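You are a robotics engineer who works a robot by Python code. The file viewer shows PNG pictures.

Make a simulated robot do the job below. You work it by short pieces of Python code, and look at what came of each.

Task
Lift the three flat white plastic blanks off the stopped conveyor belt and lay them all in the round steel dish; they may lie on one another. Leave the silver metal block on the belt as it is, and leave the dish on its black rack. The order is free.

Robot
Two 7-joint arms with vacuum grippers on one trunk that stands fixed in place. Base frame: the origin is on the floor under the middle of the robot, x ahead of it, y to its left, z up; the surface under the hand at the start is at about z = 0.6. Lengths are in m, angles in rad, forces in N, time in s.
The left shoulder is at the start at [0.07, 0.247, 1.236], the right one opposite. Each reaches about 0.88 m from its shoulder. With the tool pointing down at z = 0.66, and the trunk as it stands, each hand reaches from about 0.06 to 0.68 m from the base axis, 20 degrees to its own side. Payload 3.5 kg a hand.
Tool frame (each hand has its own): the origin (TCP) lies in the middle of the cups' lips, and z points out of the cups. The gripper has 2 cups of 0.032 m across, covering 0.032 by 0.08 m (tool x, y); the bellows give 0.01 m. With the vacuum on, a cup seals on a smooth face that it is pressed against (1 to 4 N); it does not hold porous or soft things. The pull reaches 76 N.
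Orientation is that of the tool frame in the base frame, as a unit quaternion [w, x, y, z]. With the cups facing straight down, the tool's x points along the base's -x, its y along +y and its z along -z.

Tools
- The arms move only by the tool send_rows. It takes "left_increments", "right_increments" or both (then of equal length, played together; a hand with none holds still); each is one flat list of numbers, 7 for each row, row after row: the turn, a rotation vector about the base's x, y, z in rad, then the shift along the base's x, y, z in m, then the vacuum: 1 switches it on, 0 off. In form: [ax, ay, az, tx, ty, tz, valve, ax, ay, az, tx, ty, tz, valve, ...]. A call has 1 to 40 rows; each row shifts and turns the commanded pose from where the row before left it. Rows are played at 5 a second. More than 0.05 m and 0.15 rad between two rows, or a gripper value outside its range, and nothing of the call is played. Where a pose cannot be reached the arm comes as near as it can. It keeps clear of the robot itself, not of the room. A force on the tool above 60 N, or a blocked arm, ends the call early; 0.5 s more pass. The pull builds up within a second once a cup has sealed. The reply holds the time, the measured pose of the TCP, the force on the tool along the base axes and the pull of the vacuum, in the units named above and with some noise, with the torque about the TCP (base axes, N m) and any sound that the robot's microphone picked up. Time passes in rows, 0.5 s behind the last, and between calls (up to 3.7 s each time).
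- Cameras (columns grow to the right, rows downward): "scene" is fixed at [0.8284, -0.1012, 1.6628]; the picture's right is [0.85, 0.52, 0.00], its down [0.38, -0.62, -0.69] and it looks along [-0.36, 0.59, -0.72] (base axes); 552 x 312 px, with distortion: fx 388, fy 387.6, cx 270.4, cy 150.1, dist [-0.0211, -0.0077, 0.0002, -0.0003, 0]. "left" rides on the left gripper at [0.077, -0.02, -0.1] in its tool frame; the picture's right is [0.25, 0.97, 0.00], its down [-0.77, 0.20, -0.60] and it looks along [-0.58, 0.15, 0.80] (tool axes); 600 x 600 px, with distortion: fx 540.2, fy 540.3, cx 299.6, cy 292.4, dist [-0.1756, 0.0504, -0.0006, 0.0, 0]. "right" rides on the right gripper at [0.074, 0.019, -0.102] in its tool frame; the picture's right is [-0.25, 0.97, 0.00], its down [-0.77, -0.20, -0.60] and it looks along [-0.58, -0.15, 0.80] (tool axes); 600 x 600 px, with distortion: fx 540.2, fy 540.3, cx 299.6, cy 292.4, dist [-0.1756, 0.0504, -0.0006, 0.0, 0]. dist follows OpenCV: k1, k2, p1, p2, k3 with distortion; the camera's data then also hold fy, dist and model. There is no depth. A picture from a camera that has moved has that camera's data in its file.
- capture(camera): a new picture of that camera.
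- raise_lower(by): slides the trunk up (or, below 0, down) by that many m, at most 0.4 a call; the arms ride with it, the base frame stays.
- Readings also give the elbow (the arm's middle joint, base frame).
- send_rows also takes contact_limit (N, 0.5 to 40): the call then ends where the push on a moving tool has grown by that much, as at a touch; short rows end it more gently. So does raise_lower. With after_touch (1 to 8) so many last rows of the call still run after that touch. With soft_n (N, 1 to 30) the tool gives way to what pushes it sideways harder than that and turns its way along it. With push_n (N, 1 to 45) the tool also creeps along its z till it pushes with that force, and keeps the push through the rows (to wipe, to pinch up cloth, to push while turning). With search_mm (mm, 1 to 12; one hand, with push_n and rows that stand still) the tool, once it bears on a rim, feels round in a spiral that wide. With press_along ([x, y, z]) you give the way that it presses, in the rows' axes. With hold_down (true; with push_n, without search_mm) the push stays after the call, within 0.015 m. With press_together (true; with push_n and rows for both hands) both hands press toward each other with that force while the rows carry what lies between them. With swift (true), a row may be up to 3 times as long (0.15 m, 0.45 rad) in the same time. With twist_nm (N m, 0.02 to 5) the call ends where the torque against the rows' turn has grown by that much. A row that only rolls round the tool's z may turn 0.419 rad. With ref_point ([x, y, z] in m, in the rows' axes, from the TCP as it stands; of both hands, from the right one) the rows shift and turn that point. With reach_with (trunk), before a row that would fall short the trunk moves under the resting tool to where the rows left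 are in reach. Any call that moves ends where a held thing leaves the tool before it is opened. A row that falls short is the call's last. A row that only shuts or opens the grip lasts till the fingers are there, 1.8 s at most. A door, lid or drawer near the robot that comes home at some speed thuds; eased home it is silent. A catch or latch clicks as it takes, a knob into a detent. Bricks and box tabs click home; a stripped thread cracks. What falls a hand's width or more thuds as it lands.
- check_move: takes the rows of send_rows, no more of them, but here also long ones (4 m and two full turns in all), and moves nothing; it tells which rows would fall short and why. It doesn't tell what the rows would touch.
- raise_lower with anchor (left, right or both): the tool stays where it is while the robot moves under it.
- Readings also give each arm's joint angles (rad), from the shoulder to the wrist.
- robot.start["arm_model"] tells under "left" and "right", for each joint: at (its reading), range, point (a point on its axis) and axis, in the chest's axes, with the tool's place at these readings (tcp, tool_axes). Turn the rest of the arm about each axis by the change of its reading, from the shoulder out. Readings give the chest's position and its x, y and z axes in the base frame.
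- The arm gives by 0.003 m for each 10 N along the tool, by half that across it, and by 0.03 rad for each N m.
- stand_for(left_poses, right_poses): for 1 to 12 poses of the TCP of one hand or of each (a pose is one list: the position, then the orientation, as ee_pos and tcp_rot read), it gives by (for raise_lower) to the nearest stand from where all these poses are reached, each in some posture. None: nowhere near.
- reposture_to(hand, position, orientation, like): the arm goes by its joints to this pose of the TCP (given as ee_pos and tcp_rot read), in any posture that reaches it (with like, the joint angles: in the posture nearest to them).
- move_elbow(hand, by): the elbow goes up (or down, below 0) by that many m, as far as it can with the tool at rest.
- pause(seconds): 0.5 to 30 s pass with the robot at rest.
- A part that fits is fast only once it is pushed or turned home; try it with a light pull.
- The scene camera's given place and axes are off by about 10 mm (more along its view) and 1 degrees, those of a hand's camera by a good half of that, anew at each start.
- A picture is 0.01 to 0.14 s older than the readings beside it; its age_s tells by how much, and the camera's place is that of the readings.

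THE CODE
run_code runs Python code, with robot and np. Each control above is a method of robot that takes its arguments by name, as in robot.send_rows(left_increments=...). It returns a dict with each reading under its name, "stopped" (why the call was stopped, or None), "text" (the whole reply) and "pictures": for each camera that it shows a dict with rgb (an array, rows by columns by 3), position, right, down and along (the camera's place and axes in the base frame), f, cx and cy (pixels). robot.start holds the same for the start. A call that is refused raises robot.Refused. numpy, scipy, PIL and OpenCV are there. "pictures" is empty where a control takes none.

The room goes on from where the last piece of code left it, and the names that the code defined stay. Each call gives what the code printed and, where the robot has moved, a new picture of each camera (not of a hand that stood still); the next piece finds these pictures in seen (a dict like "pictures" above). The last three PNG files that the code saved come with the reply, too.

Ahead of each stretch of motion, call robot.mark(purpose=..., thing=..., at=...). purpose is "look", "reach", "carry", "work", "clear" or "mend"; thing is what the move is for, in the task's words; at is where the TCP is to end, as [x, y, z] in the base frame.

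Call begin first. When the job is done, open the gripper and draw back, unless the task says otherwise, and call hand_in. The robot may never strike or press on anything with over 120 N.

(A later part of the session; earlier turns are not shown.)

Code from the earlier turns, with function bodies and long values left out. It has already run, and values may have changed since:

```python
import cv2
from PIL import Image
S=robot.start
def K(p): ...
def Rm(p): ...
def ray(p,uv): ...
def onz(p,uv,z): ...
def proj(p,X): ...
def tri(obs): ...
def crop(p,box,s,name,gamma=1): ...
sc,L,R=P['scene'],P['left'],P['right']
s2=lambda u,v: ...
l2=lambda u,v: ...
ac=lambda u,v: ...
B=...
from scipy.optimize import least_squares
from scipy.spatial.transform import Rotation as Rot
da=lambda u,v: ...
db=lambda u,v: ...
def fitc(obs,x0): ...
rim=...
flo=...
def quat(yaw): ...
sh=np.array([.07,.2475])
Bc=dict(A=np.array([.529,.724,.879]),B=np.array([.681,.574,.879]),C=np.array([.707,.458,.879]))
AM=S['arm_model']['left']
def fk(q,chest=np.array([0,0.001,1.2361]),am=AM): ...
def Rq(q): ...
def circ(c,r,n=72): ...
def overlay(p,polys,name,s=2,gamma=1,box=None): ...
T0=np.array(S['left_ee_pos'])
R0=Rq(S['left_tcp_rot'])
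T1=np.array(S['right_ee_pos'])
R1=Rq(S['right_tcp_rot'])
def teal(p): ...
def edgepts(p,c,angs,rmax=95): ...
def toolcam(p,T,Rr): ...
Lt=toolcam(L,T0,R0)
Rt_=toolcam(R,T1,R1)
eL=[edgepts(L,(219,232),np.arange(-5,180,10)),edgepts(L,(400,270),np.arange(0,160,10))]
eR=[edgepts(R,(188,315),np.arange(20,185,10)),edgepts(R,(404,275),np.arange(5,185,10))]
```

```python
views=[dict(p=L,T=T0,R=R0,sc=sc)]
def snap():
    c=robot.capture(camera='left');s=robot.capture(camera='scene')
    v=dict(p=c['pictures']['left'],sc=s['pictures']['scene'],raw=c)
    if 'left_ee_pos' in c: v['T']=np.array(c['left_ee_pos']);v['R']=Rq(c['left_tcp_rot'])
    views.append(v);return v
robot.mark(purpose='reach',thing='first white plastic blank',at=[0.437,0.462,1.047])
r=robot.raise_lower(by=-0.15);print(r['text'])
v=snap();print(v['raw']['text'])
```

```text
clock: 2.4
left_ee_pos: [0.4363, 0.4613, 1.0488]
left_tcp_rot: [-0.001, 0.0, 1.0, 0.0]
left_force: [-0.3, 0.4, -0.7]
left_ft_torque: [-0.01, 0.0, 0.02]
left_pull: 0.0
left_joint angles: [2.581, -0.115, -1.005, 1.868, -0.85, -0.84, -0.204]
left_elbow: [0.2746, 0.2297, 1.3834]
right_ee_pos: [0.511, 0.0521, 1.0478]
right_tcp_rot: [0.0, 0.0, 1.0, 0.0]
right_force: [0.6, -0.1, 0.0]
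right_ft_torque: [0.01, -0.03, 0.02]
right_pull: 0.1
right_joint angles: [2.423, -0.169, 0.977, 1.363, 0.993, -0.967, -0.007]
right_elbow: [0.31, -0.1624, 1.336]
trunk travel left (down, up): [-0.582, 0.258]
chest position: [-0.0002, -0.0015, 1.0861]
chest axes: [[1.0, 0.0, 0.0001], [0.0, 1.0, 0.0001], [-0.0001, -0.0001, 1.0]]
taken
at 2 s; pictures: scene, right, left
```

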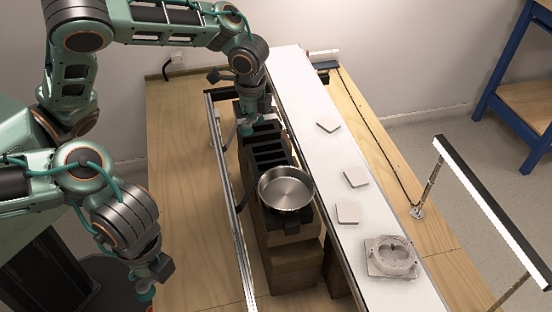

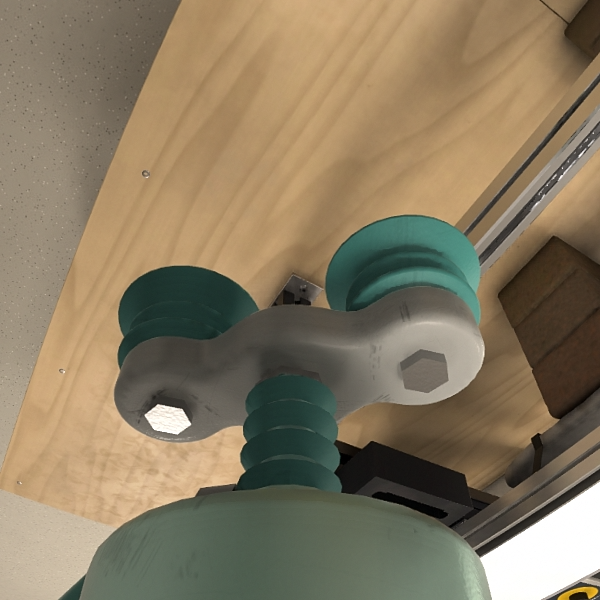

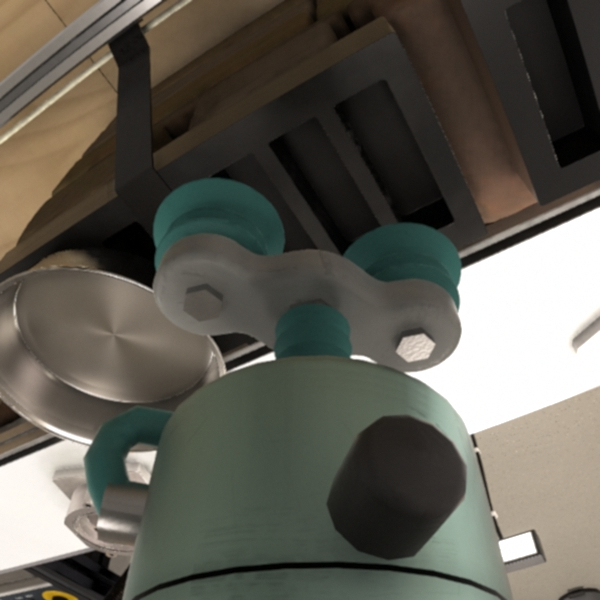

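```python
last=r
def pose(): return np.array(last['left_ee_pos']),Rq(last['left_tcp_rot'])
def RY(yaw,lean=0,az=0):
    # tool down, turned by yaw (deg); lean (deg) tips the cups outward toward azimuth az
    a=np.radians(az)
    return Rot.from_rotvec(np.radians(lean)*np.array([np.sin(a),-np.cos(a),0]))*Rot.from_euler('z',yaw,degrees=True)*Rot.from_quat([0,1,0,0])
def rows_path(pts,Rg,valve,step=.035,start=None,rspan=(0,1),nmin=3):
    from scipy.interpolate import BSpline
    p0,Rs=start or pose();C=np.array([p0]+[np.array(p,float) for p in pts]);k=min(2,len(C)-1)
    t=np.r_[[0]*k,np.linspace(0,1,len(C)-k+1),[1]*k];X=BSpline(t,C,k)(np.linspace(0,1,400))
    s=np.r_[0,np.cumsum(np.linalg.norm(np.diff(X,axis=0),axis=1))];rv=(Rg*Rs.inv()).as_rotvec()
    n=int(max(nmin,np.ceil(1.5*s[-1]/step),np.ceil(1.5*np.linalg.norm(rv)/(rspan[1]-rspan[0])/.12)))
    u=np.linspace(0,1,n+1);u=3*u**2-2*u**3
    Q=np.array([np.interp(u*s[-1],s,X[:,i]) for i in range(3)]).T;w=np.clip((u-rspan[0])/(rspan[1]-rspan[0]),0,1)
    rows=np.c_[np.outer(np.diff(w),rv),np.diff(Q,axis=0),np.full(n,valve)]
    return rows,Q
def send(rows,**k):
    global last
    last=robot.send_rows(left_increments=[float(x) for x in np.ravel(rows)],**k)
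    print('stopped:',last['stopped']);print('\n'.join(l for l in last['text'].split('\n') if not l.startswith('right') and not l.startswith('chest axes')));return last
def check(rows): print(robot.check_move(left_increments=[float(x) for x in np.ravel(rows)])['text'])
views[-1]['T'],views[-1]['R']=pose()
RA=RY(-18);tA=np.array([.534,.722,.95])-RA.apply([0,.024,0]);print(tA)
rows,Q=rows_path([[tA[0]-.015,tA[1]-.04,1.02],tA],RA,0);print(len(rows));check(rows)
```

```text
[0.5266 0.6992 0.95  ]
12
every row is in reach
at 2 s; pictures: scene
```

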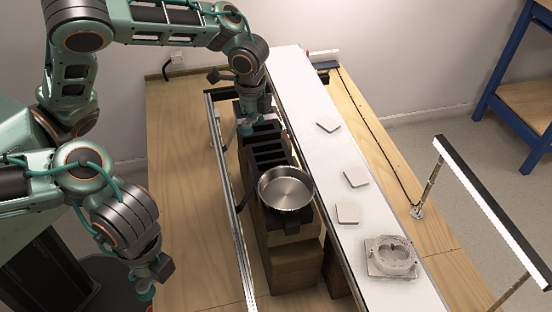

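```python
robot.mark(purpose='reach',thing='first white plastic blank',at=[float(x) for x in tA])
send(rows)
def snap2():
    v=snap();v['T'],v['R']=pose();return v
v=snap2()
overlay(v['p'],[],'a.png',2,2.0)
overlay(views[1]['p'],[],'b.png',2,0.7)
overlay(views[0]['p'],[],'c.png',2,0.7)
```

```text
stopped: None
clock: 5.4
left_ee_pos: [0.5267, 0.7002, 0.9492]
left_tcp_rot: [0.001, 0.158, 0.987, -0.001]
left_force: [-0.1, 1.3, -0.6]
left_ft_torque: [-0.02, 0.02, 0.01]
left_pull: 0.0
left_joint angles: [2.155, 0.667, -0.709, 0.766, -0.796, -1.155, -0.463]
left_elbow: [0.3059, 0.4837, 1.214]
left joints allow a turn about the tool's z of: [2.967, -5.236]
trunk travel left (down, up): [-0.582, 0.258]
chest position: [0.0001, -0.0013, 1.086]
at 5 s; pictures: scene, left, a.png, b.png, c.png
```

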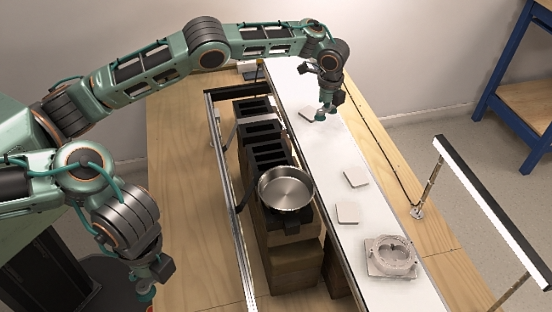

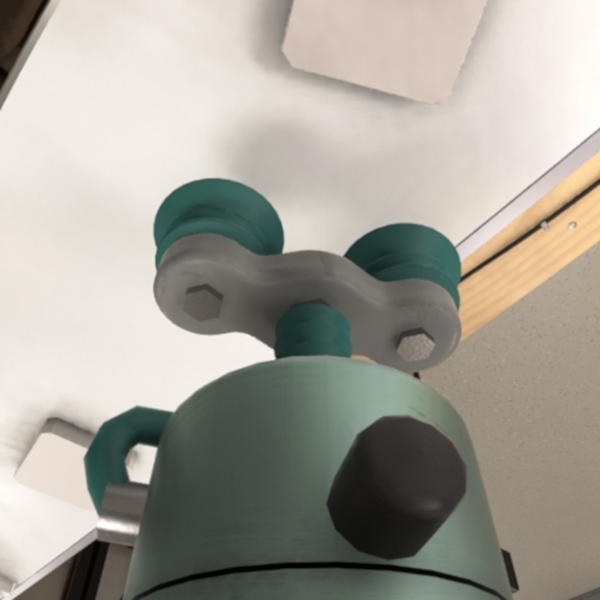

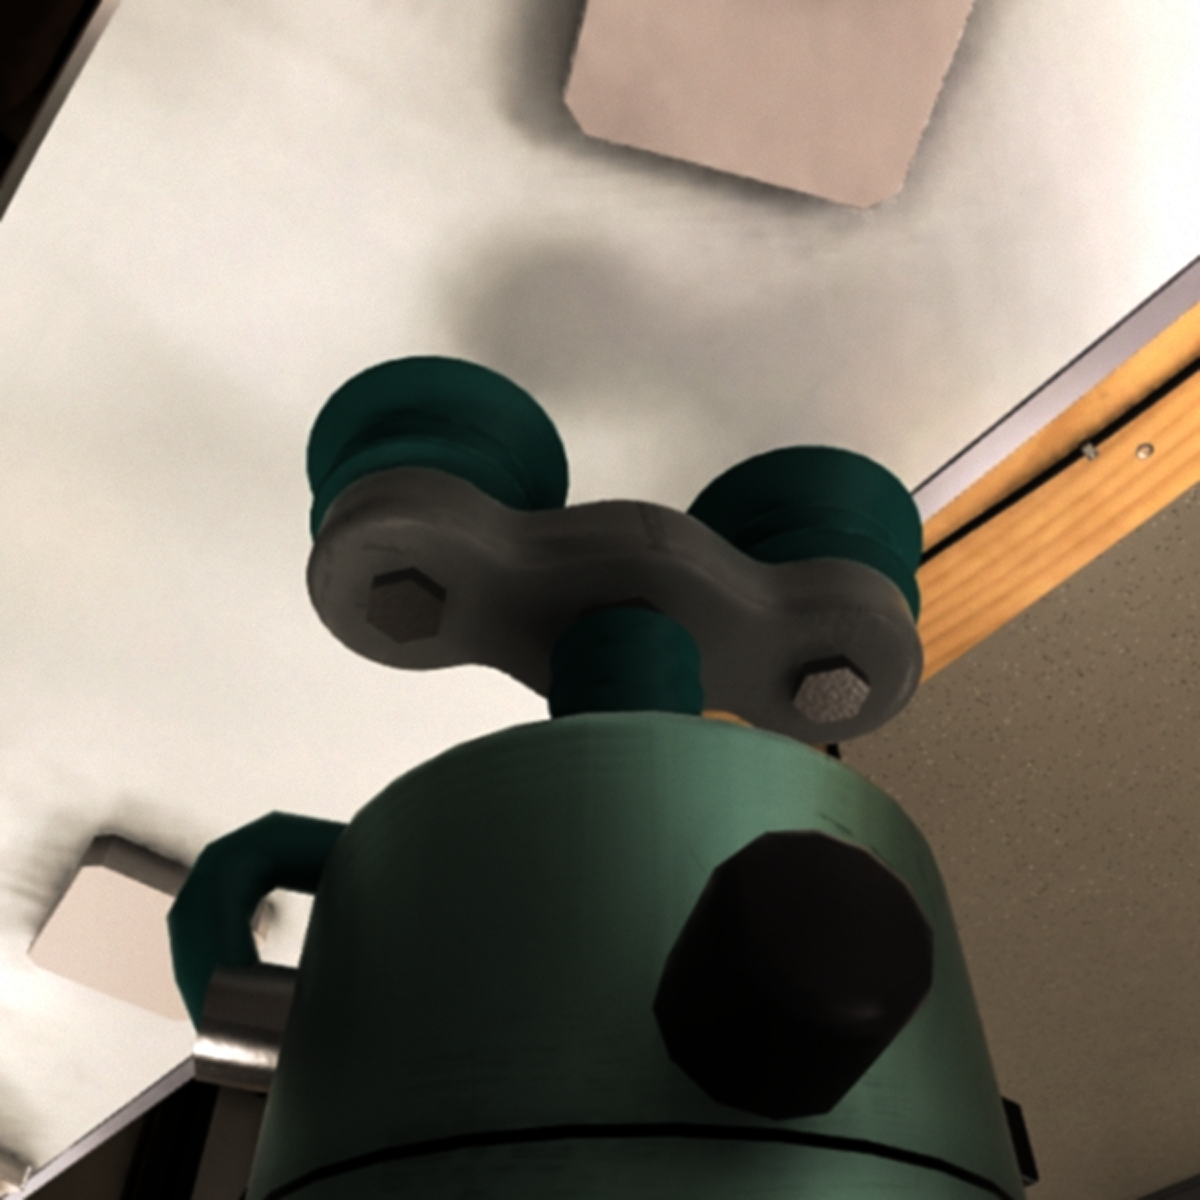

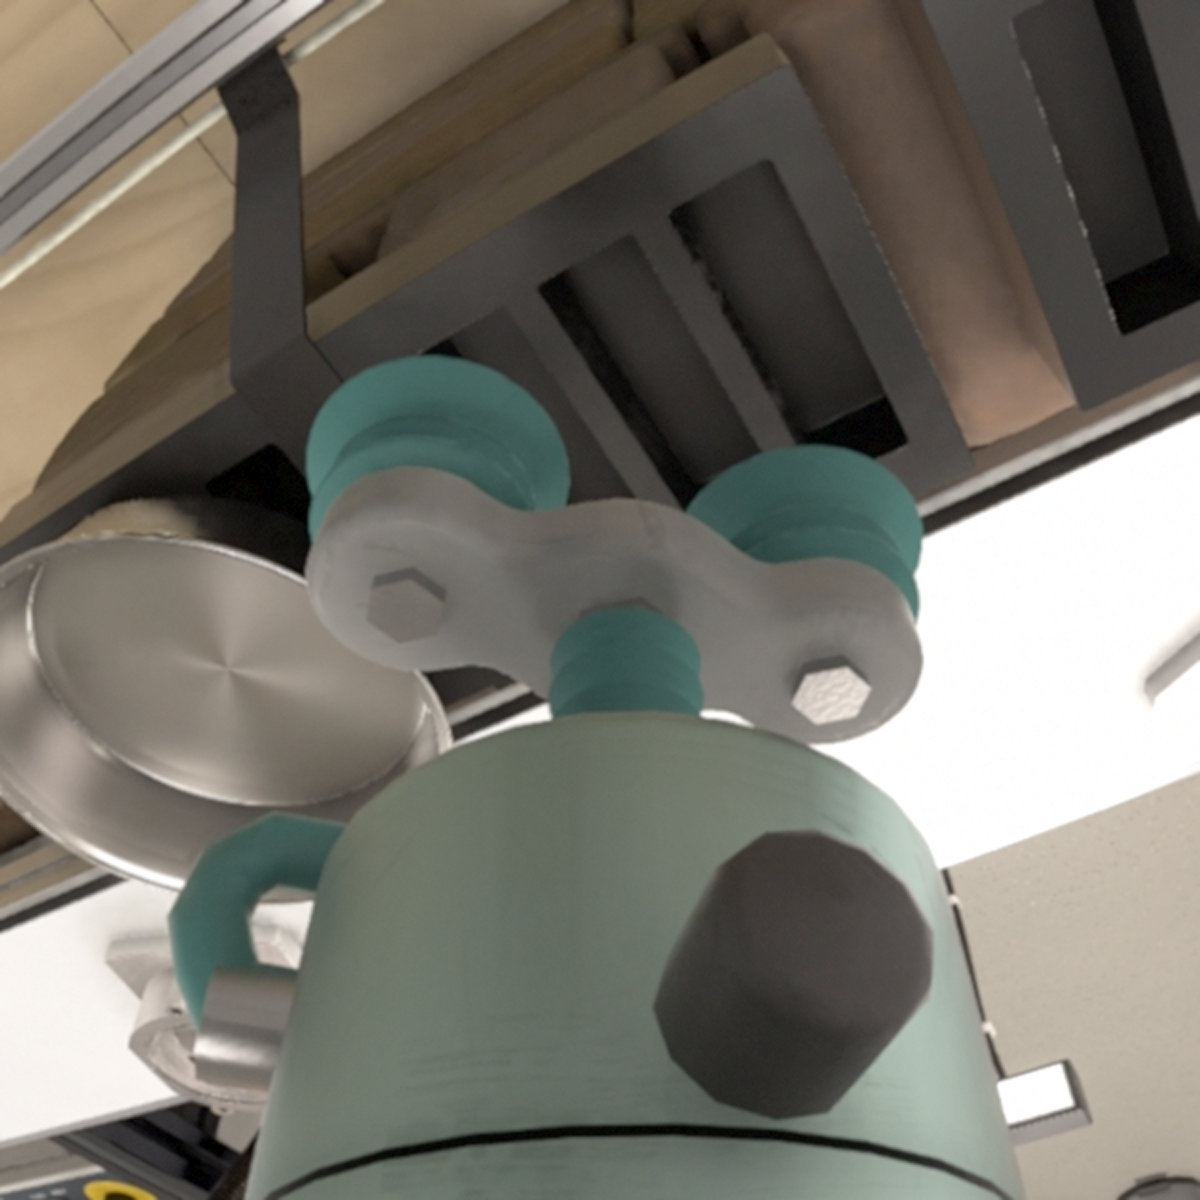

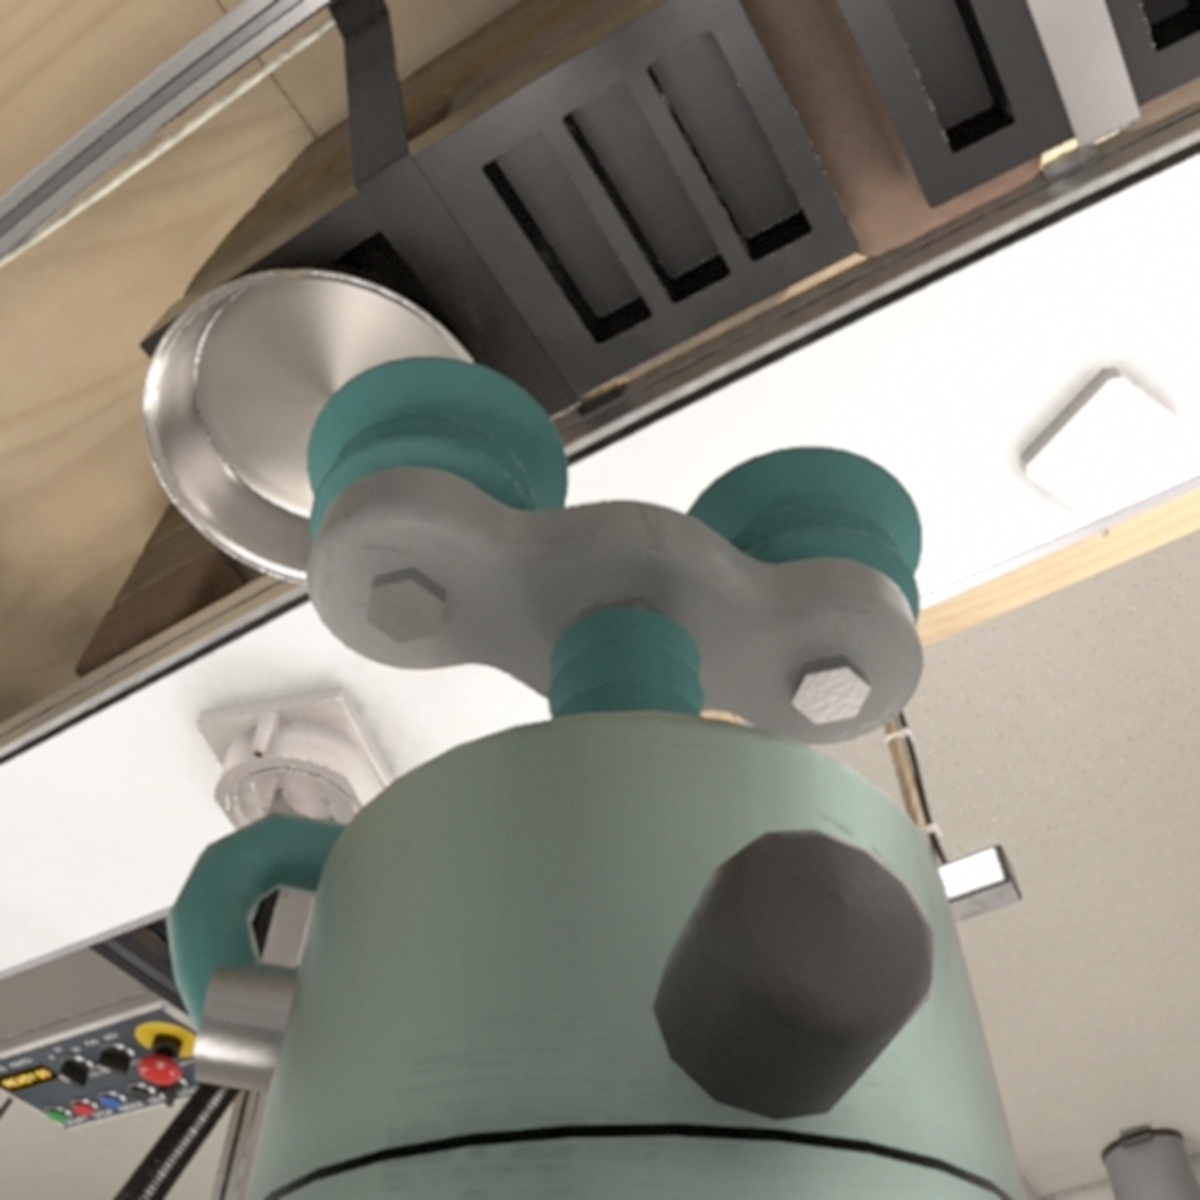

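```python
def tile(items,s,name):
    ims=[Image.fromarray(p['rgb']).crop(b).resize(((b[2]-b[0])*s,(b[3]-b[1])*s),Image.BICUBIC) for p,b in items]
    w,h=ims[0].size;W=Image.new('RGB',(w*3,h*((len(ims)+2)//3)))
    for i,m in enumerate(ims):W.paste(m,((i%3)*w,(i//3)*h))
    W.save(name)
bx=[(views[0]['sc'],(230,50,270,90)),(views[1]['sc'],(230,105,270,145)),(views[2]['sc'],(305,90,345,130)),(views[0]['sc'],(100,222,140,262)),(views[1]['sc'],(125,270,165,310))]
tile(bx,10,'a.png')
```

```text
at 5 s; pictures: a.png
```

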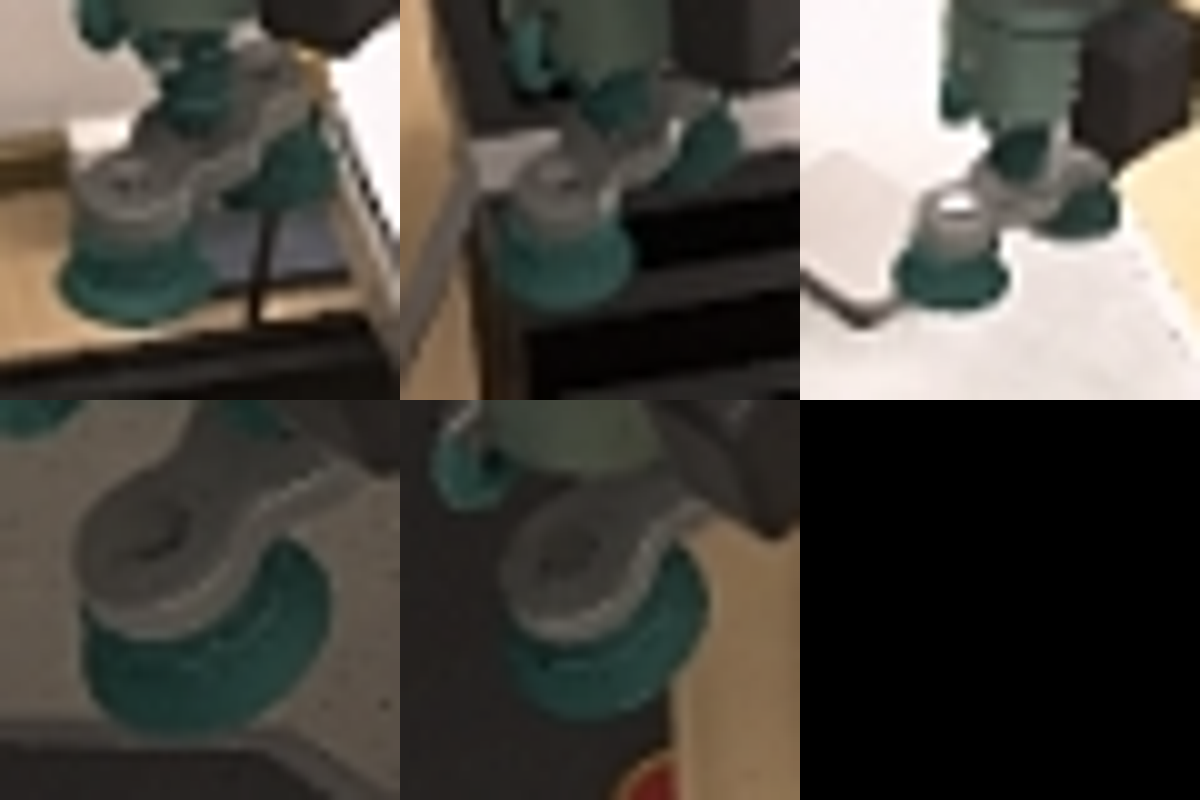

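```python
def tl(i,pts): 
    b=bx[i][1];return [(b[0]+(u-400*(i%3))/10-.5,b[1]+(v-400*(i//3))/10-.5) for u,v in pts]
def cupc(T,Rr,sg): return np.array(T)+Rr.apply([0,.024*sg,0])
cupobs=[(cupc(T0,R0,-1),tl(0,[(60,285),(85,317),(135,327),(185,312),(214,275)])),
 (cupc(T0,R0,1),tl(0,[(240,207),(290,207),(325,190),(335,165)])),
 (cupc(views[1]['T'],views[1]['R'],-1),tl(1,[(493,268),(515,302),(560,312),(610,297),(637,258)])),
 (cupc(views[1]['T'],views[1]['R'],1),tl(1,[(670,192),(720,178),(740,142)])),
 (cupc(views[2]['T'],views[2]['R'],-1),tl(2,[(892,272),(910,300),(950,310),(992,301),(1011,272)])),
 (cupc(views[2]['T'],views[2]['R'],1),tl(2,[(1040,234),(1075,239),(1108,229),(1120,205)])),
 (cupc(T1,R1,-1),tl(3,[(82,660),(105,715),(175,738),(250,717),(305,668),(331,605),(315,555)])),
 (cupc([.511,.0521,1.0478],R1,-1),tl(4,[(510,665),(535,706),(585,719),(650,697),(695,645),(708,598),(690,555)]))]
# view index: -1 = scene
pobs={'dc':[(-1,da(492,537)),(0,db(560,412)),(1,l2(227,668))],
 'r1':[(-1,s2(110,262)),(0,l2(711,30)),(1,l2(770,158))],
 'r2':[(-1,s2(255,236)),(0,l2(812,231)),(1,l2(907,440))],
 'r3':[(0,l2(648,68)),(1,l2(668,212))],
 'r4':[(-1,da(108,72)),(0,l2(622,79)),(1,l2(632,234))],
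 'r5':[(-1,da(135,143)),(0,l2(563,118)),(1,l2(538,288))],
 'r6':[(-1,da(145,180)),(0,l2(539,131)),(1,l2(504,306))],
 'r7':[(0,l2(953,153)),(1,l2(1123,335)),(-1,s2(222,169))],
 'r8':[(0,l2(932,207)),(1,l2(1083,410))],
 'r9':[(0,l2(381,232)),(1,l2(274,444))],
 'r10':[(0,l2(409,153)),(1,l2(306,335))],
 'm1':[(-1,s2(672,722)),(0,l2(340,692))],
 'm2':[(-1,s2(692,905)),(0,l2(198,720)),(1,l2(107,957))],
 'm3':[(-1,s2(708,775)),(0,l2(260,752)),(1,l2(175,1010))],
 'lamp':[(0,l2(1021,898)),(1,l2(1091,1121))],
 'screw':[(-1,(1081/3-.5,317/3-.5)),(0,l2(1105,532)),(2,l2(1145,451))],
}
rimobs=[(-1 if p is sc else 0,uv) for p,uv in rim]+[(1,l2(*q)) for q in [(50,543),(130,532),(220,546),(300,575),(425,678),(452,735),(10,803),(70,852),(150,884)]]
floobs=[(-1 if p is sc else 0,uv) for p,uv in flo]+[(1,l2(*q)) for q in [(33,590),(29,640),(55,703),(100,750),(180,790),(270,806),(350,793),(405,755),(423,715)]]
# blank edge observations: (blank, view, side, uv); side: 0:+x(long axis) 1:+y 2:-x 3:-y ; yaw = direction of long axis
bobs=[]
def addcorner(b,vw,sides,uv,w=1):
    for s in sides:bobs.append((b,vw,s,uv,w))
for k,c in B.items():
    for q,sd,w in zip(c,[(2,3),(0,3),(0,1),(1,2)],[1,1,.7,.5]):addcorner(k,-1,sd,ac(*q),w)
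for s,q in [(3,(585,5)),(3,(565,97)),(0,(590,135)),(0,(860,208)),(1,(902,187)),(1,(972,5))]:bobs.append(('A',2,s,l2(*q),1))
bb=lambda u,v:(490+u/8-.5,160+v/8-.5)
for s,q in [(3,(195,572)),(3,(512,238)),(2,(580,230)),(2,(770,370)),(0,(195,630)),(0,(340,735))]:bobs.append(('A',0,s,bb(*q),1))
for s,q in [(3,(80,870)),(3,(31,945)),(2,(106,865)),(2,(175,896)),(0,(40,965)),(0,(170,1015))]:bobs.append(('B',2,s,l2(*q),1))
def setcam(p,pos,M):
    q={k:p[k] for k in('f','fy','cx','cy','dist','rgb')};q['position']=pos;q['right'],q['down'],q['along']=M.T;return q
def orth(M): return Rot.from_matrix(M).as_matrix()
for vv in views: 
    t=toolcam(vv['p'],vv['T'],vv['R']);print(t['position'],Rot.from_matrix(Rm(t)).as_rotvec())
tc=[toolcam(vv['p'],vv['T'],vv['R']) for vv in views]
c0=np.mean([t['position'] for t in tc]+[[.077,-.02,-.1]]*3,0);M0=Rot.from_matrix([Rm(t) for t in tc]).mean().as_matrix()
def vtool(vv):
    Rw=orth(Rm(vv['p']))@M0.T;return vv['p']['position']-Rw@c0,Rw
def cams(x):
    Cs={-1:setcam(sc,sc['position']+x[0:3],Rot.from_rotvec(x[3:6]).as_matrix()@orth(Rm(sc)))}
    cp=c0+x[6:9];M=Rot.from_rotvec(x[9:12]).as_matrix()@M0
    Cs['t']=setcam(L,cp,M)
    for i,vv in enumerate(views):
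        T,Rw=vtool(vv);Cs[i]=setcam(vv['p'],T+Rw@cp,Rw@M)
    return Cs
extra=[]
def pxs(c,X): return c['f']/np.linalg.norm(X-c['position'])
def res(x,verbose=False):
    Cs=cams(x);o={}
    o['prior']=np.r_[x[0:3]/.012,x[3:6]/.015,x[6:9]/.008,x[9:12]/.01]
    def cr(c,uv,cen,r):
        X=onz(c,uv,cen[2]);return (np.linalg.norm(X[:2]-cen[:2])-r)*pxs(c,X)
    o['lips']=[cr(Cs['t'],uv,np.array([0,y,0]),.016)*.5 for y,ee in zip((-.024,.024),eL) for uv in ee]
    o['cups']=[cr(Cs[-1],uv,c,.016)*1.3 for c,e in cupobs for uv in e]
    W=lambda i:2 if i==-1 else 1
    d=x[12:18]
    o['rim']=[cr(Cs[i],uv,np.r_[d[:2],d[2]],d[3])*W(i)*.7 for i,uv in rimobs]
    o['flo']=[cr(Cs[i],uv,np.r_[d[:2],d[4]],d[5])*W(i)*.5 for i,uv in floobs]
    z,hl,hw=x[18:21];rr=[]
    for b,i,s,uv,w in bobs:
        j=21+3*'ABC'.index(b);X=onz(Cs[i],uv,z);a=x[j+2]+s*np.pi/2
        rr.append(((X[:2]-x[j:j+2])@[np.cos(a),np.sin(a)]-(hl,hw)[s%2])*min(pxs(Cs[i],X),1800)*W(i)*w)
    o['bl']=rr
    for n,(k,ob) in enumerate(pobs.items()):
        X=x[30+3*n:33+3*n];o[k]=np.concatenate([(proj(Cs[i],X)[0]-uv)*W(i)*.8 for i,uv in ob])
    o['extra']=[f(x) for f in extra]+[0]
    if verbose: print({k:(round(float(np.sqrt(np.mean(np.square(v)))),2),round(float(np.abs(v).max()),1)) for k,v in o.items()})
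    return np.concatenate([np.ravel(v) for v in o.values()])
def solve():
    x0=np.r_[np.zeros(6),-.005,-.002,-.014,0,0,0,.571,.391,.97,.066,.94,.056,.89,.03,.025,.53,.72,-.3,.68,.57,-.73,.707,.455,-1.03]
    Cs=cams(x0);x0=np.r_[x0,np.concatenate([tri([(Cs[i],uv) for i,uv in ob])[0] for ob in pobs.values()])]
    r=least_squares(res,x0,loss='soft_l1',x_scale=.01,max_nfev=40);x=r.x;res(x,True);sd=np.sqrt(np.diag(np.linalg.inv(r.jac.T@r.jac)))
    for n,a,b in [('scene',0,6),('left',6,12),('dish',12,18),('blank z,hl,hw',18,21),('A',21,24),('B',24,27),('C',27,30),('dc',30,33),('rack',33,36)]:print(n,x[a:b],'+-',sd[a:b])
    return x
X=solve()
```

```text
[ 0.0781 -0.0204 -0.1002] [-0.5527 -0.4278  1.265 ]
[ 0.0772 -0.0209 -0.0996] [-0.5538 -0.428   1.2656]
[ 0.0779 -0.021  -0.1001] [-0.5519 -0.4267  1.2633]
{'prior': (0.66, 1.7), 'lips': (0.39, 0.8), 'cups': (0.64, 1.4), 'rim': (0.52, 1.4), 'flo': (0.4, 1.0), 'bl': (25.15, 118.0), 'dc': (1.4, 3.2), 'r1': (0.57, 1.3), 'r2': (0.61, 1.0), 'r3': (0.41, 0.7), 'r4': (0.74, 1.5), 'r5': (0.35, 0.7), 'r6': (0.38, 0.8), 'r7': (0.23, 0.3), 'r8': (0.5, 0.7), 'r9': (0.11, 0.2), 'r10': (0.05, 0.1), 'm1': (0.29, 0.4), 'm2': (0.94, 1.6), 'm3': (0.42, 0.8), 'lamp': (0.26, 0.4), 'screw': (18.57, 34.8), 'extra': (0.0, 0.0)}
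scene [0.0004 0.0033 0.0058 0.0066 0.0016 0.0034] +- [0.0022 0.0015 0.0023 0.0022 0.0034 0.002 ]
left [-0.0035 -0.0009 -0.0138  0.0077 -0.0096 -0.0014] +- [0.0004 0.0003 0.0006 0.0017 0.002  0.0028]
dish [0.5738 0.389  0.9812 0.0652 0.9536 0.0545] +- [0.0006 0.0006 0.0006 0.0003 0.0011 0.0006]
blank z,hl,hw [0.9095 0.0289 0.0245] +- [0.0007 0.0003 0.0004]
A [ 0.5289  0.7099 -0.223 ] +- [0.0011 0.0009 0.0157]
B [ 0.6822  0.5656 -0.7002] +- [0.0009 0.0009 0.0146]
C [ 0.707   0.4511 -1.0159] +- [0.0011 0.0011 0.0219]
dc [0.5727 0.3888 0.9524] +- [0.0013 0.0008 0.0014]
rack [0.4138 0.4867 0.9391] +- [0.0007 0.0007 0.0024]
at 5 s; pictures: none, as the robot has not moved
```

```python
v=snap2()
tile([(views[i]['sc'],(280,80,380,240)) for i in (1,2,3)],5,'a.png')
overlay(v['p'],[],'b.png',1)
print(np.abs(views[3]['p']['rgb'].astype(int)-views[2]['p']['rgb']).mean())
```

```text
1.253525925925926
at 5 s; pictures: a.png, b.png
```

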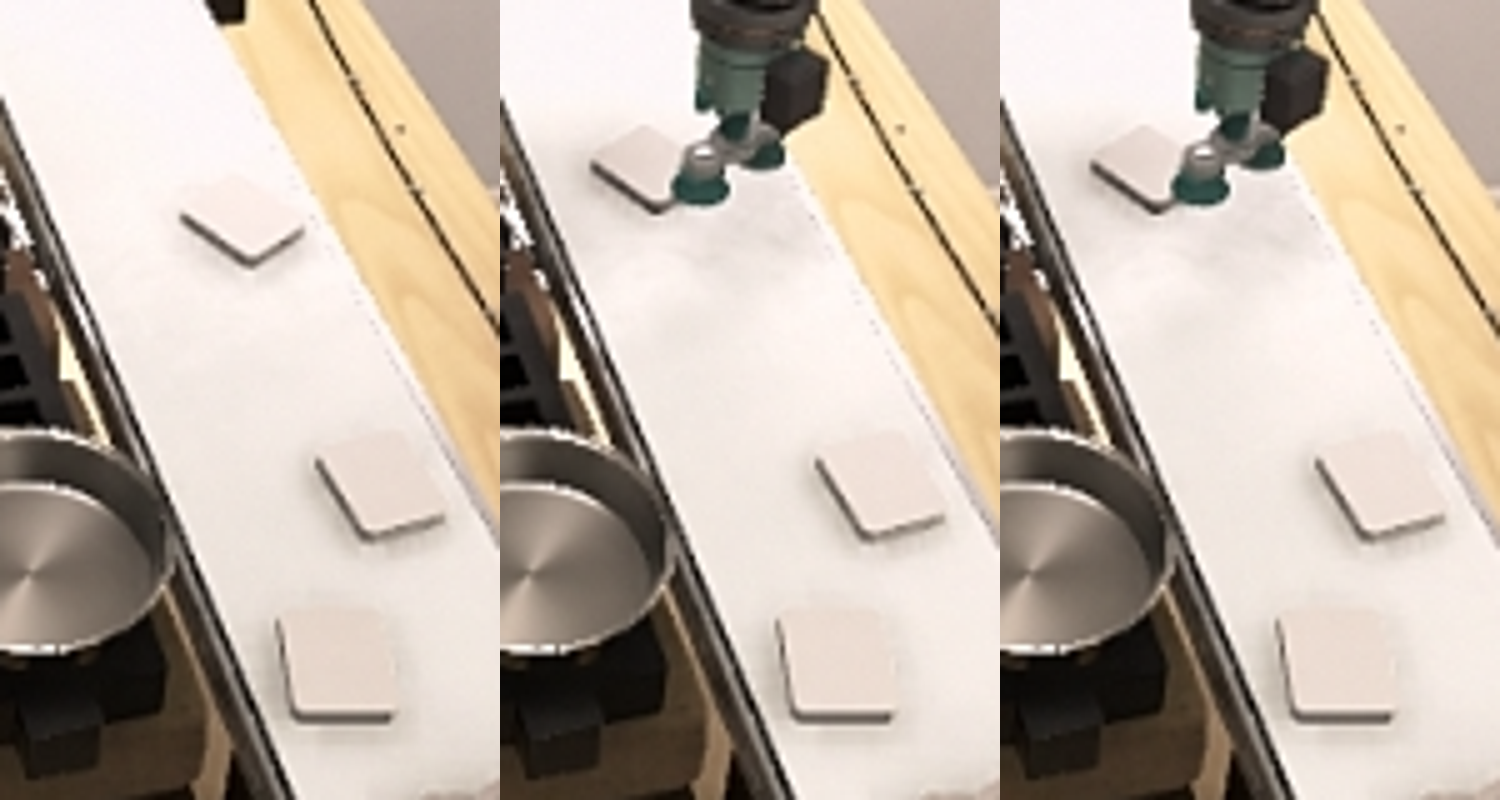

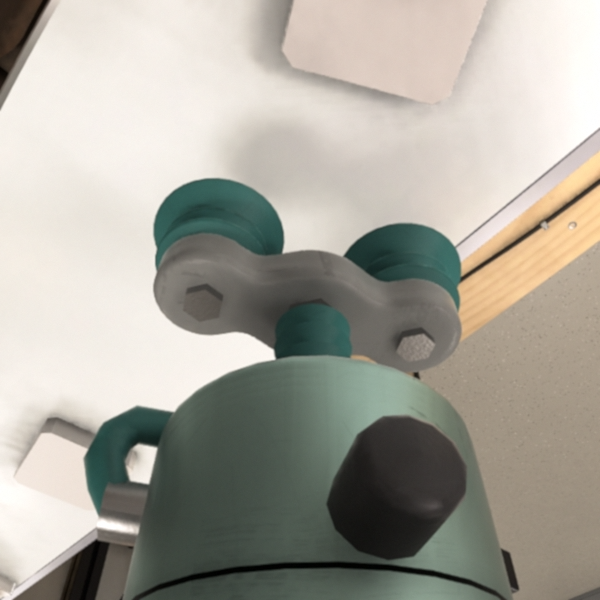

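```python
bobs=[(('D' if (b=='A' and i==2) else b),i,s,uv,w) for b,i,s,uv,w in bobs]
t5=lambda u,v:(280+(u-500)/5-.5,80+v/5-.5)
for q,sd in [((590,160),(2,3)),((657,206),(0,3)),((643,122),(1,2))]:addcorner('D',-1,sd,t5(*q),.7)
pobs['screw']=pobs['screw'][:2]
NB='ABCD';NP=21+3*len(NB)
def res(x,verbose=False):
    Cs=cams(x);o={}
    o['prior']=np.r_[x[0:3]/.012,x[3:6]/.015,x[6:9]/.008,x[9:12]/.01]
    def cr(c,uv,cen,r):
        X=onz(c,uv,cen[2]);return (np.linalg.norm(X[:2]-cen[:2])-r)*pxs(c,X)
    o['lips']=[cr(Cs['t'],uv,np.array([0,y,0]),.016)*.5 for y,ee in zip((-.024,.024),eL) for uv in ee]
    o['cups']=[cr(Cs[-1],uv,c,.016)*1.3 for c,e in cupobs for uv in e]
    W=lambda i:2 if i==-1 else 1
    d=x[12:18]
    o['rim']=[cr(Cs[i],uv,np.r_[d[:2],d[2]],d[3])*W(i)*.7 for i,uv in rimobs]
    o['flo']=[cr(Cs[i],uv,np.r_[d[:2],d[4]],d[5])*W(i)*.5 for i,uv in floobs]
    z,hl,hw=x[18:21];rr=[]
    for b,i,s,uv,w in bobs:
        j=21+3*NB.index(b);X=onz(Cs[i],uv,z);a=x[j+2]+s*np.pi/2
        rr.append(((X[:2]-x[j:j+2])@[np.cos(a),np.sin(a)]-(hl,hw)[s%2])*min(pxs(Cs[i],X),1800)*W(i)*w)
    o['bl']=rr
    for n,(k,ob) in enumerate(pobs.items()):
        X=x[NP+3*n:NP+3+3*n];o[k]=np.concatenate([(proj(Cs[i],X)[0]-uv)*W(i)*.8 for i,uv in ob])
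    o['extra']=[f(x) for f in extra]+[0]
    if verbose: print({k:(round(float(np.sqrt(np.mean(np.square(v)))),2),round(float(np.abs(v).max()),1)) for k,v in o.items()})
    return np.concatenate([np.ravel(v) for v in o.values()])
def solve():
    x0=np.r_[np.zeros(6),-.005,-.002,-.014,0,0,0,.571,.391,.97,.066,.94,.056,.89,.03,.025,.53,.72,-.3,.68,.57,-.73,.707,.455,-1.03,.47,.72,-.3]
    Cs=cams(x0);x0=np.r_[x0,np.concatenate([tri([(Cs[i],uv) for i,uv in ob])[0] for ob in pobs.values()])]
    r=least_squares(res,x0,loss='soft_l1',x_scale=.01,max_nfev=40);x=r.x;res(x,True);sd=np.sqrt(np.diag(np.linalg.inv(r.jac.T@r.jac)))
    for n,a,b in [('scene',0,6),('left',6,12),('dish',12,18),('blank z,hl,hw',18,21),('A',21,24),('B',24,27),('C',27,30),('D',30,33),('dc',NP,NP+3),('rack',NP+3,NP+6)]:print(n,x[a:b],'+-',sd[a:b])
    return x
X=solve()
def rect(c,z,hl,hw):
    a=c[2];e=np.array([np.cos(a),np.sin(a),0]);f=np.array([-e[1],e[0],0]);return np.array([np.r_[c[:2],z]+e*hl*i+f*hw*j for i,j in[(1,1),(-1,1),(-1,-1),(1,-1)]])
Cs=cams(X);polys=[rect(X[j:j+3],*X[18:21]) for j in (24,27,30)]
overlay(Cs[2],[polys[0],polys[2]],'a.png',1);overlay(Cs[-1],polys+[circ(X[12:15],X[15])],'b.png',5,box=(240,80,400,240))
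```

```text
{'prior': (0.71, 1.7), 'lips': (0.38, 1.1), 'cups': (0.49, 1.1), 'rim': (0.55, 1.6), 'flo': (0.39, 0.9), 'bl': (0.6, 1.7), 'dc': (1.2, 2.7), 'r1': (0.29, 0.5), 'r2': (0.6, 1.1), 'r3': (0.39, 0.7), 'r4': (0.45, 0.8), 'r5': (0.18, 0.3), 'r6': (0.12, 0.2), 'r7': (0.19, 0.2), 'r8': (0.28, 0.4), 'r9': (0.1, 0.2), 'r10': (0.29, 0.4), 'm1': (0.12, 0.1), 'm2': (0.96, 1.8), 'm3': (0.46, 0.9), 'lamp': (0.2, 0.3), 'screw': (22.97, 45.9), 'extra': (0.0, 0.0)}
scene [0.0001 0.0012 0.0041 0.0084 0.0033 0.0001] +- [0.0021 0.0013 0.0021 0.0019 0.0031 0.0018]
left [-0.0027 -0.0007 -0.0137  0.0059 -0.0141  0.0048] +- [0.0004 0.0003 0.0005 0.0017 0.0017 0.0026]
dish [0.5742 0.3883 0.9816 0.0654 0.9544 0.0544] +- [0.0006 0.0005 0.0006 0.0002 0.001  0.0006]
blank z,hl,hw [0.9098 0.0295 0.0247] +- [0.0007 0.0003 0.0003]
A [ 0.5338  0.7117 -0.2953] +- [0.0009 0.001  0.0184]
B [ 0.6827  0.5642 -0.7039] +- [0.0009 0.0008 0.0139]
C [ 0.7075  0.4503 -1.019 ] +- [0.001  0.0011 0.0218]
D [ 0.4665  0.7253 -0.3005] +- [0.0006 0.0005 0.0157]
dc [0.573  0.3881 0.9529] +- [0.0013 0.0008 0.0014]
rack [0.4145 0.487  0.9392] +- [0.0007 0.0007 0.0023]
at 5 s; pictures: a.png, b.png
```

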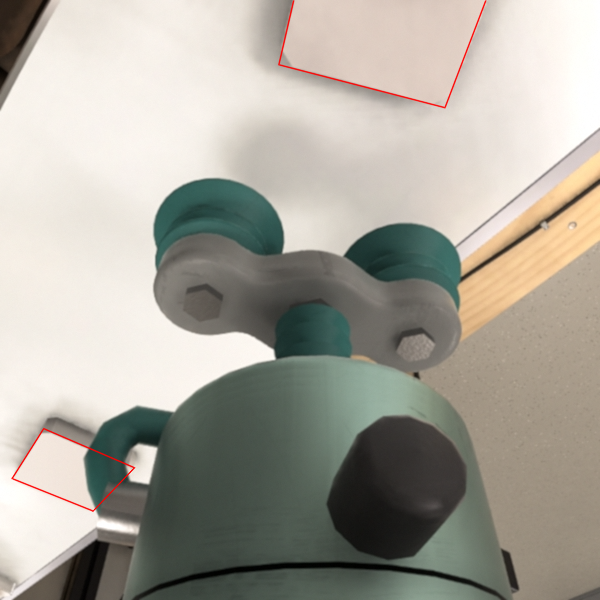

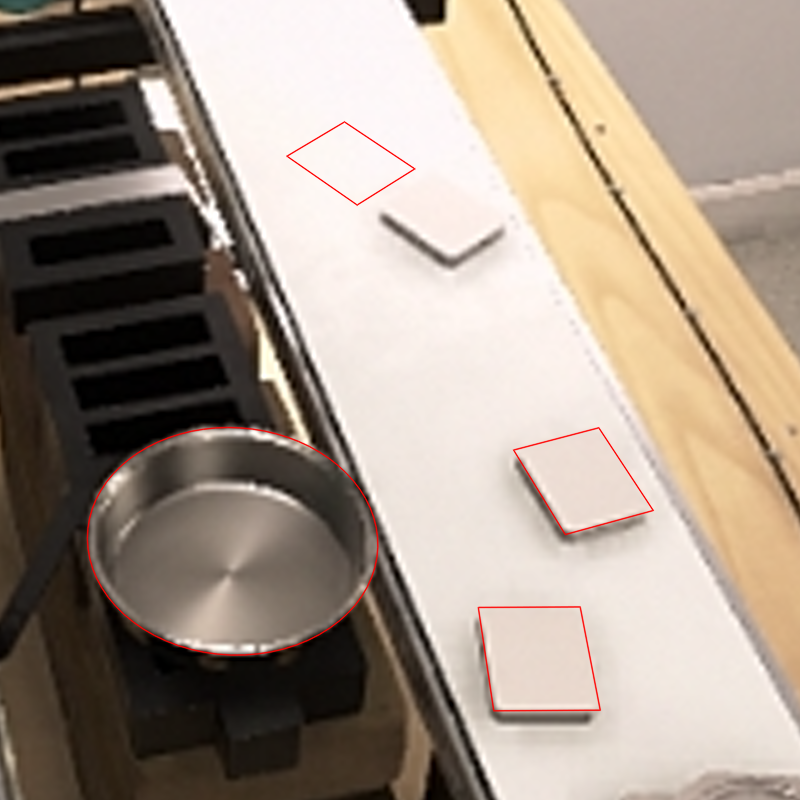

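```python
del pobs['screw'];X=solve()
RA=RY(-17.5);gA=np.r_[X[30:32],X[18]]-RA.apply([0,.024,0]);print(gA)
robot.mark(purpose='reach',thing='first white plastic blank',at=[float(x) for x in gA])
rows,Q=rows_path([gA+[0.005,0,.035],gA+[0,0,.011]],RA,0,step=.025);send(rows)
v=snap2();Cs=cams(X);overlay(Cs[len(views)-1],[rect(X[30:33],*X[18:21]),circ(np.r_[cupc(*pose(),1)[:2],X[18]],.016)],'a.png',2,1.5)
```

```text
{'prior': (0.71, 1.7), 'lips': (0.38, 1.1), 'cups': (0.49, 1.2), 'rim': (0.54, 1.6), 'flo': (0.39, 0.9), 'bl': (0.6, 1.7), 'dc': (1.22, 2.8), 'r1': (0.3, 0.6), 'r2': (0.62, 1.2), 'r3': (0.36, 0.6), 'r4': (0.46, 0.9), 'r5': (0.17, 0.3), 'r6': (0.15, 0.2), 'r7': (0.17, 0.2), 'r8': (0.28, 0.4), 'r9': (0.06, 0.1), 'r10': (0.24, 0.4), 'm1': (0.17, 0.2), 'm2': (0.93, 1.7), 'm3': (0.43, 0.9), 'lamp': (0.19, 0.3), 'extra': (0.0, 0.0)}
scene [-0.0002  0.0009  0.0039  0.0089  0.003   0.    ] +- [0.002  0.0013 0.0021 0.0019 0.0031 0.0018]
left [-0.0028 -0.0006 -0.0137  0.0065 -0.0139  0.0047] +- [0.0004 0.0003 0.0005 0.0017 0.0018 0.0026]
dish [0.5742 0.3883 0.9816 0.0654 0.9544 0.0544] +- [0.0006 0.0005 0.0006 0.0002 0.001  0.0006]
blank z,hl,hw [0.9099 0.0295 0.0247] +- [0.0007 0.0003 0.0003]
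A [ 0.5337  0.7115 -0.2957] +- [0.0009 0.001  0.0188]
B [ 0.6826  0.5643 -0.7035] +- [0.0009 0.0008 0.014 ]
C [ 0.7074  0.4504 -1.019 ] +- [0.001  0.0011 0.0218]
D [ 0.4665  0.7253 -0.3006] +- [0.0006 0.0005 0.0156]
dc [0.573  0.388  0.9529] +- [0.0013 0.0008 0.0014]
rack [0.4144 0.4869 0.9393] +- [0.0007 0.0007 0.0023]
[0.4592 0.7024 0.9099]
stopped: None
clock: 6.9
left_ee_pos: [0.4596, 0.7045, 0.919]
left_tcp_rot: [0.001, 0.15, 0.989, 0.002]
left_force: [0.2, -0.4, 0.2]
left_ft_torque: [-0.02, -0.01, 0.01]
left_pull: 0.0
left_joint angles: [2.199, 0.564, -0.99, 1.107, -0.881, -0.862, -0.557]
left_elbow: [0.3121, 0.4605, 1.2398]
left joints allow a turn about the tool's z of: [2.793, -5.061]
trunk travel left (down, up): [-0.582, 0.258]
chest position: [0.0002, -0.001, 1.086]
at 7 s; pictures: scene, left, a.png
```

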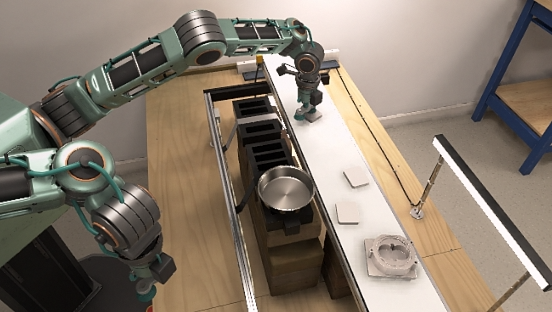

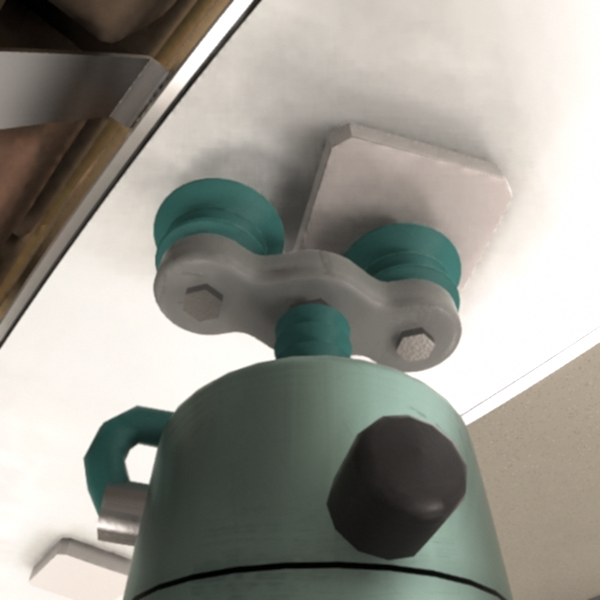

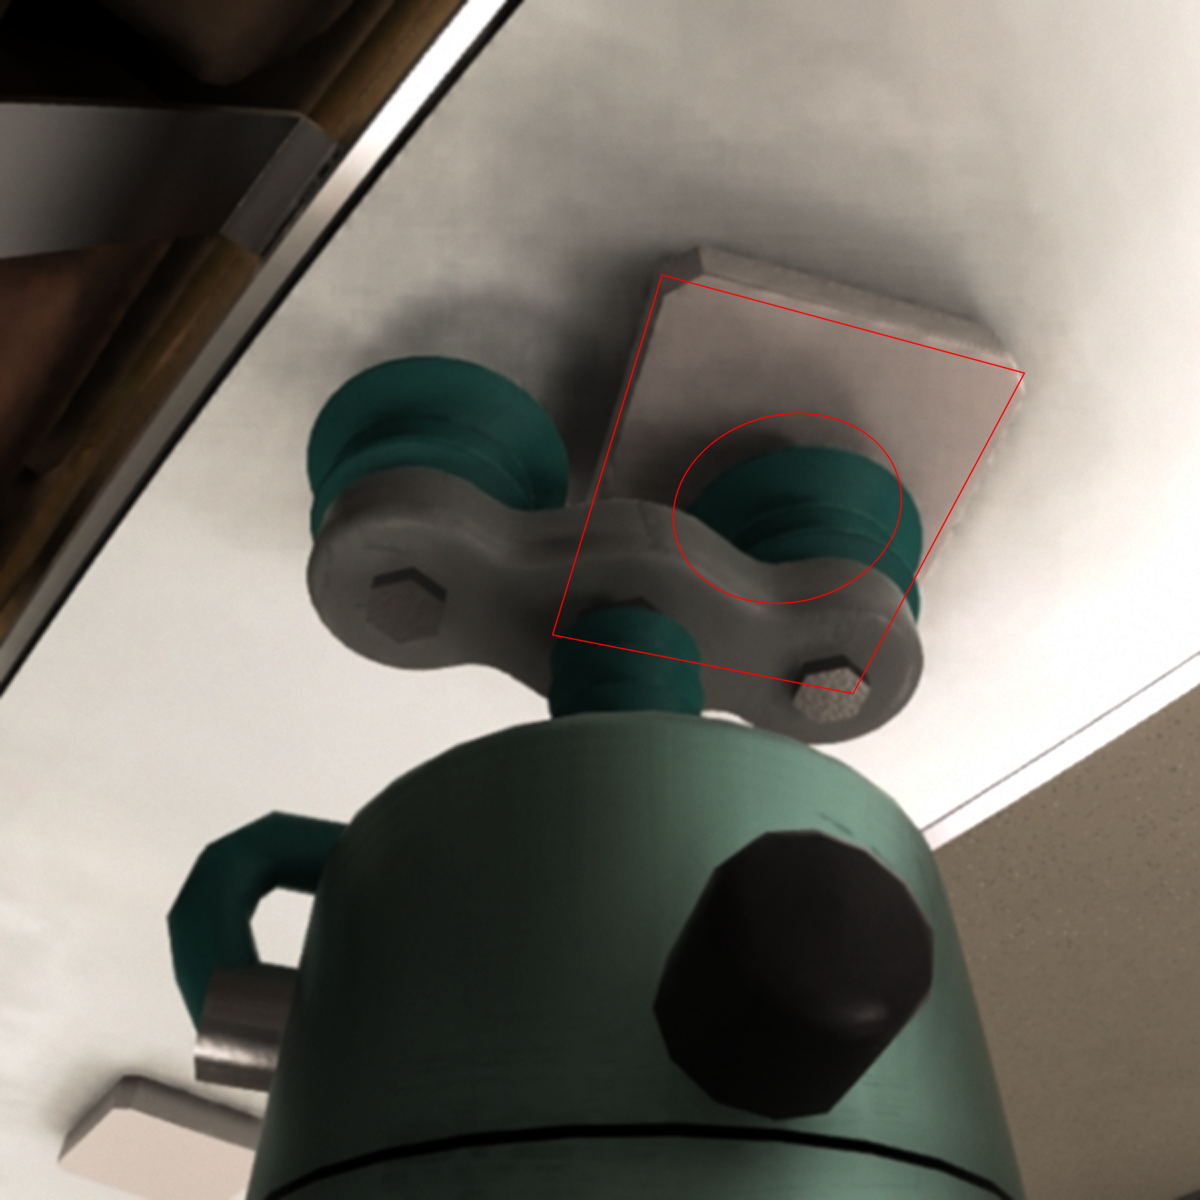

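```python
send([[0,0,0,0,0,-.003,1]]*2+[[0,0,0,0,0,-.002,1]]*5,contact_limit=4)
```

```text
stopped: stopped in row 7 (left hand): the force on the tool changed by as much as was asked; the commanded pose now lies on the row's line, as far along as the tool got
clock: 8.7
left_ee_pos: [0.4607, 0.7046, 0.9109]
left_tcp_rot: [0.004, 0.149, 0.988, 0.031]
left_force: [-0.2, -1.3, 1.6]
left_ft_torque: [0.89, -0.28, 0.01]
left_pull: 37.6
left_joint angles: [2.169, 0.508, -1.03, 1.18, -0.855, -0.752, -0.586]
left_elbow: [0.3276, 0.4471, 1.2439]
left joints allow a turn about the tool's z of: [2.793, -5.061]
trunk travel left (down, up): [-0.582, 0.258]
chest position: [-0.0001, -0.0014, 1.086]
stopped in row 7 (left hand): the force on the tool changed by as much as was asked; the commanded pose now lies on the row's line, as far along as the tool got
at 9 s; pictures: scene, left
```

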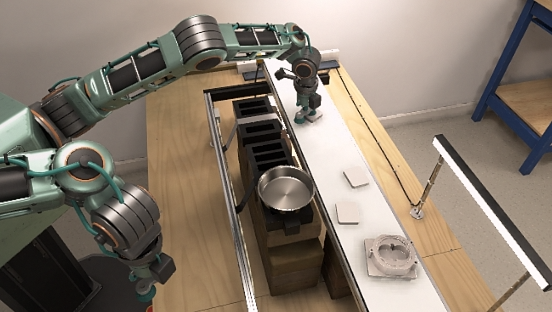

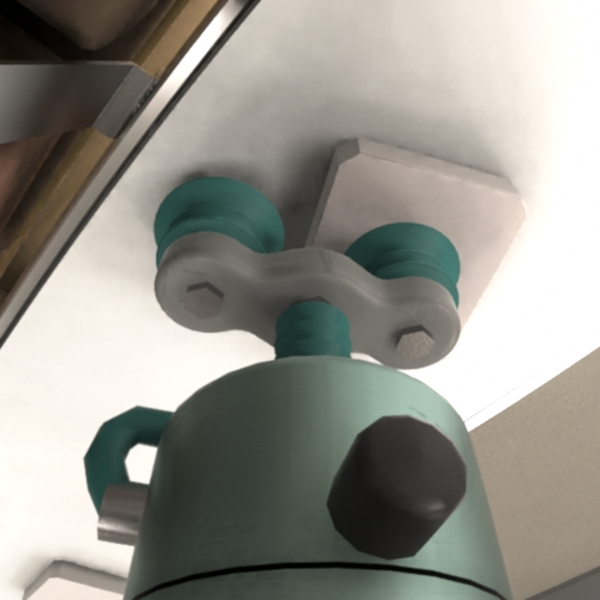

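```python
v=snap2();Cs=cams(X);n=len(views)-1
print(cupc(*pose(),1),cupc(*pose(),-1))
print(fk(last['left_joint angles'],np.array(last['chest position']))[:2])
overlay(Cs[n],[rect(X[30:33],*X[18:21]),rect(X[24:27],*X[18:21])],'a.png',2,1.0)
tile([(views[i]['sc'],(285,85,335,135)) for i in (n-2,n-1,n)],10,'b.png')
tile([(views[i]['p'],(130,100,550,400)) for i in (n-1,n)],2,'c.png')
Image.open('c.png').crop((0,0,1680,600)).save('c.png')
```

```text
[0.4678 0.7275 0.9124] [0.4536 0.6817 0.9094]
(array([0.4601, 0.702 , 0.9107]), array([[-0.9555,  0.2944,  0.0177],
       [ 0.2949,  0.9536,  0.0607],
       [ 0.001 ,  0.0632, -0.998 ]]))
at 9 s; pictures: a.png, b.png, c.png
```

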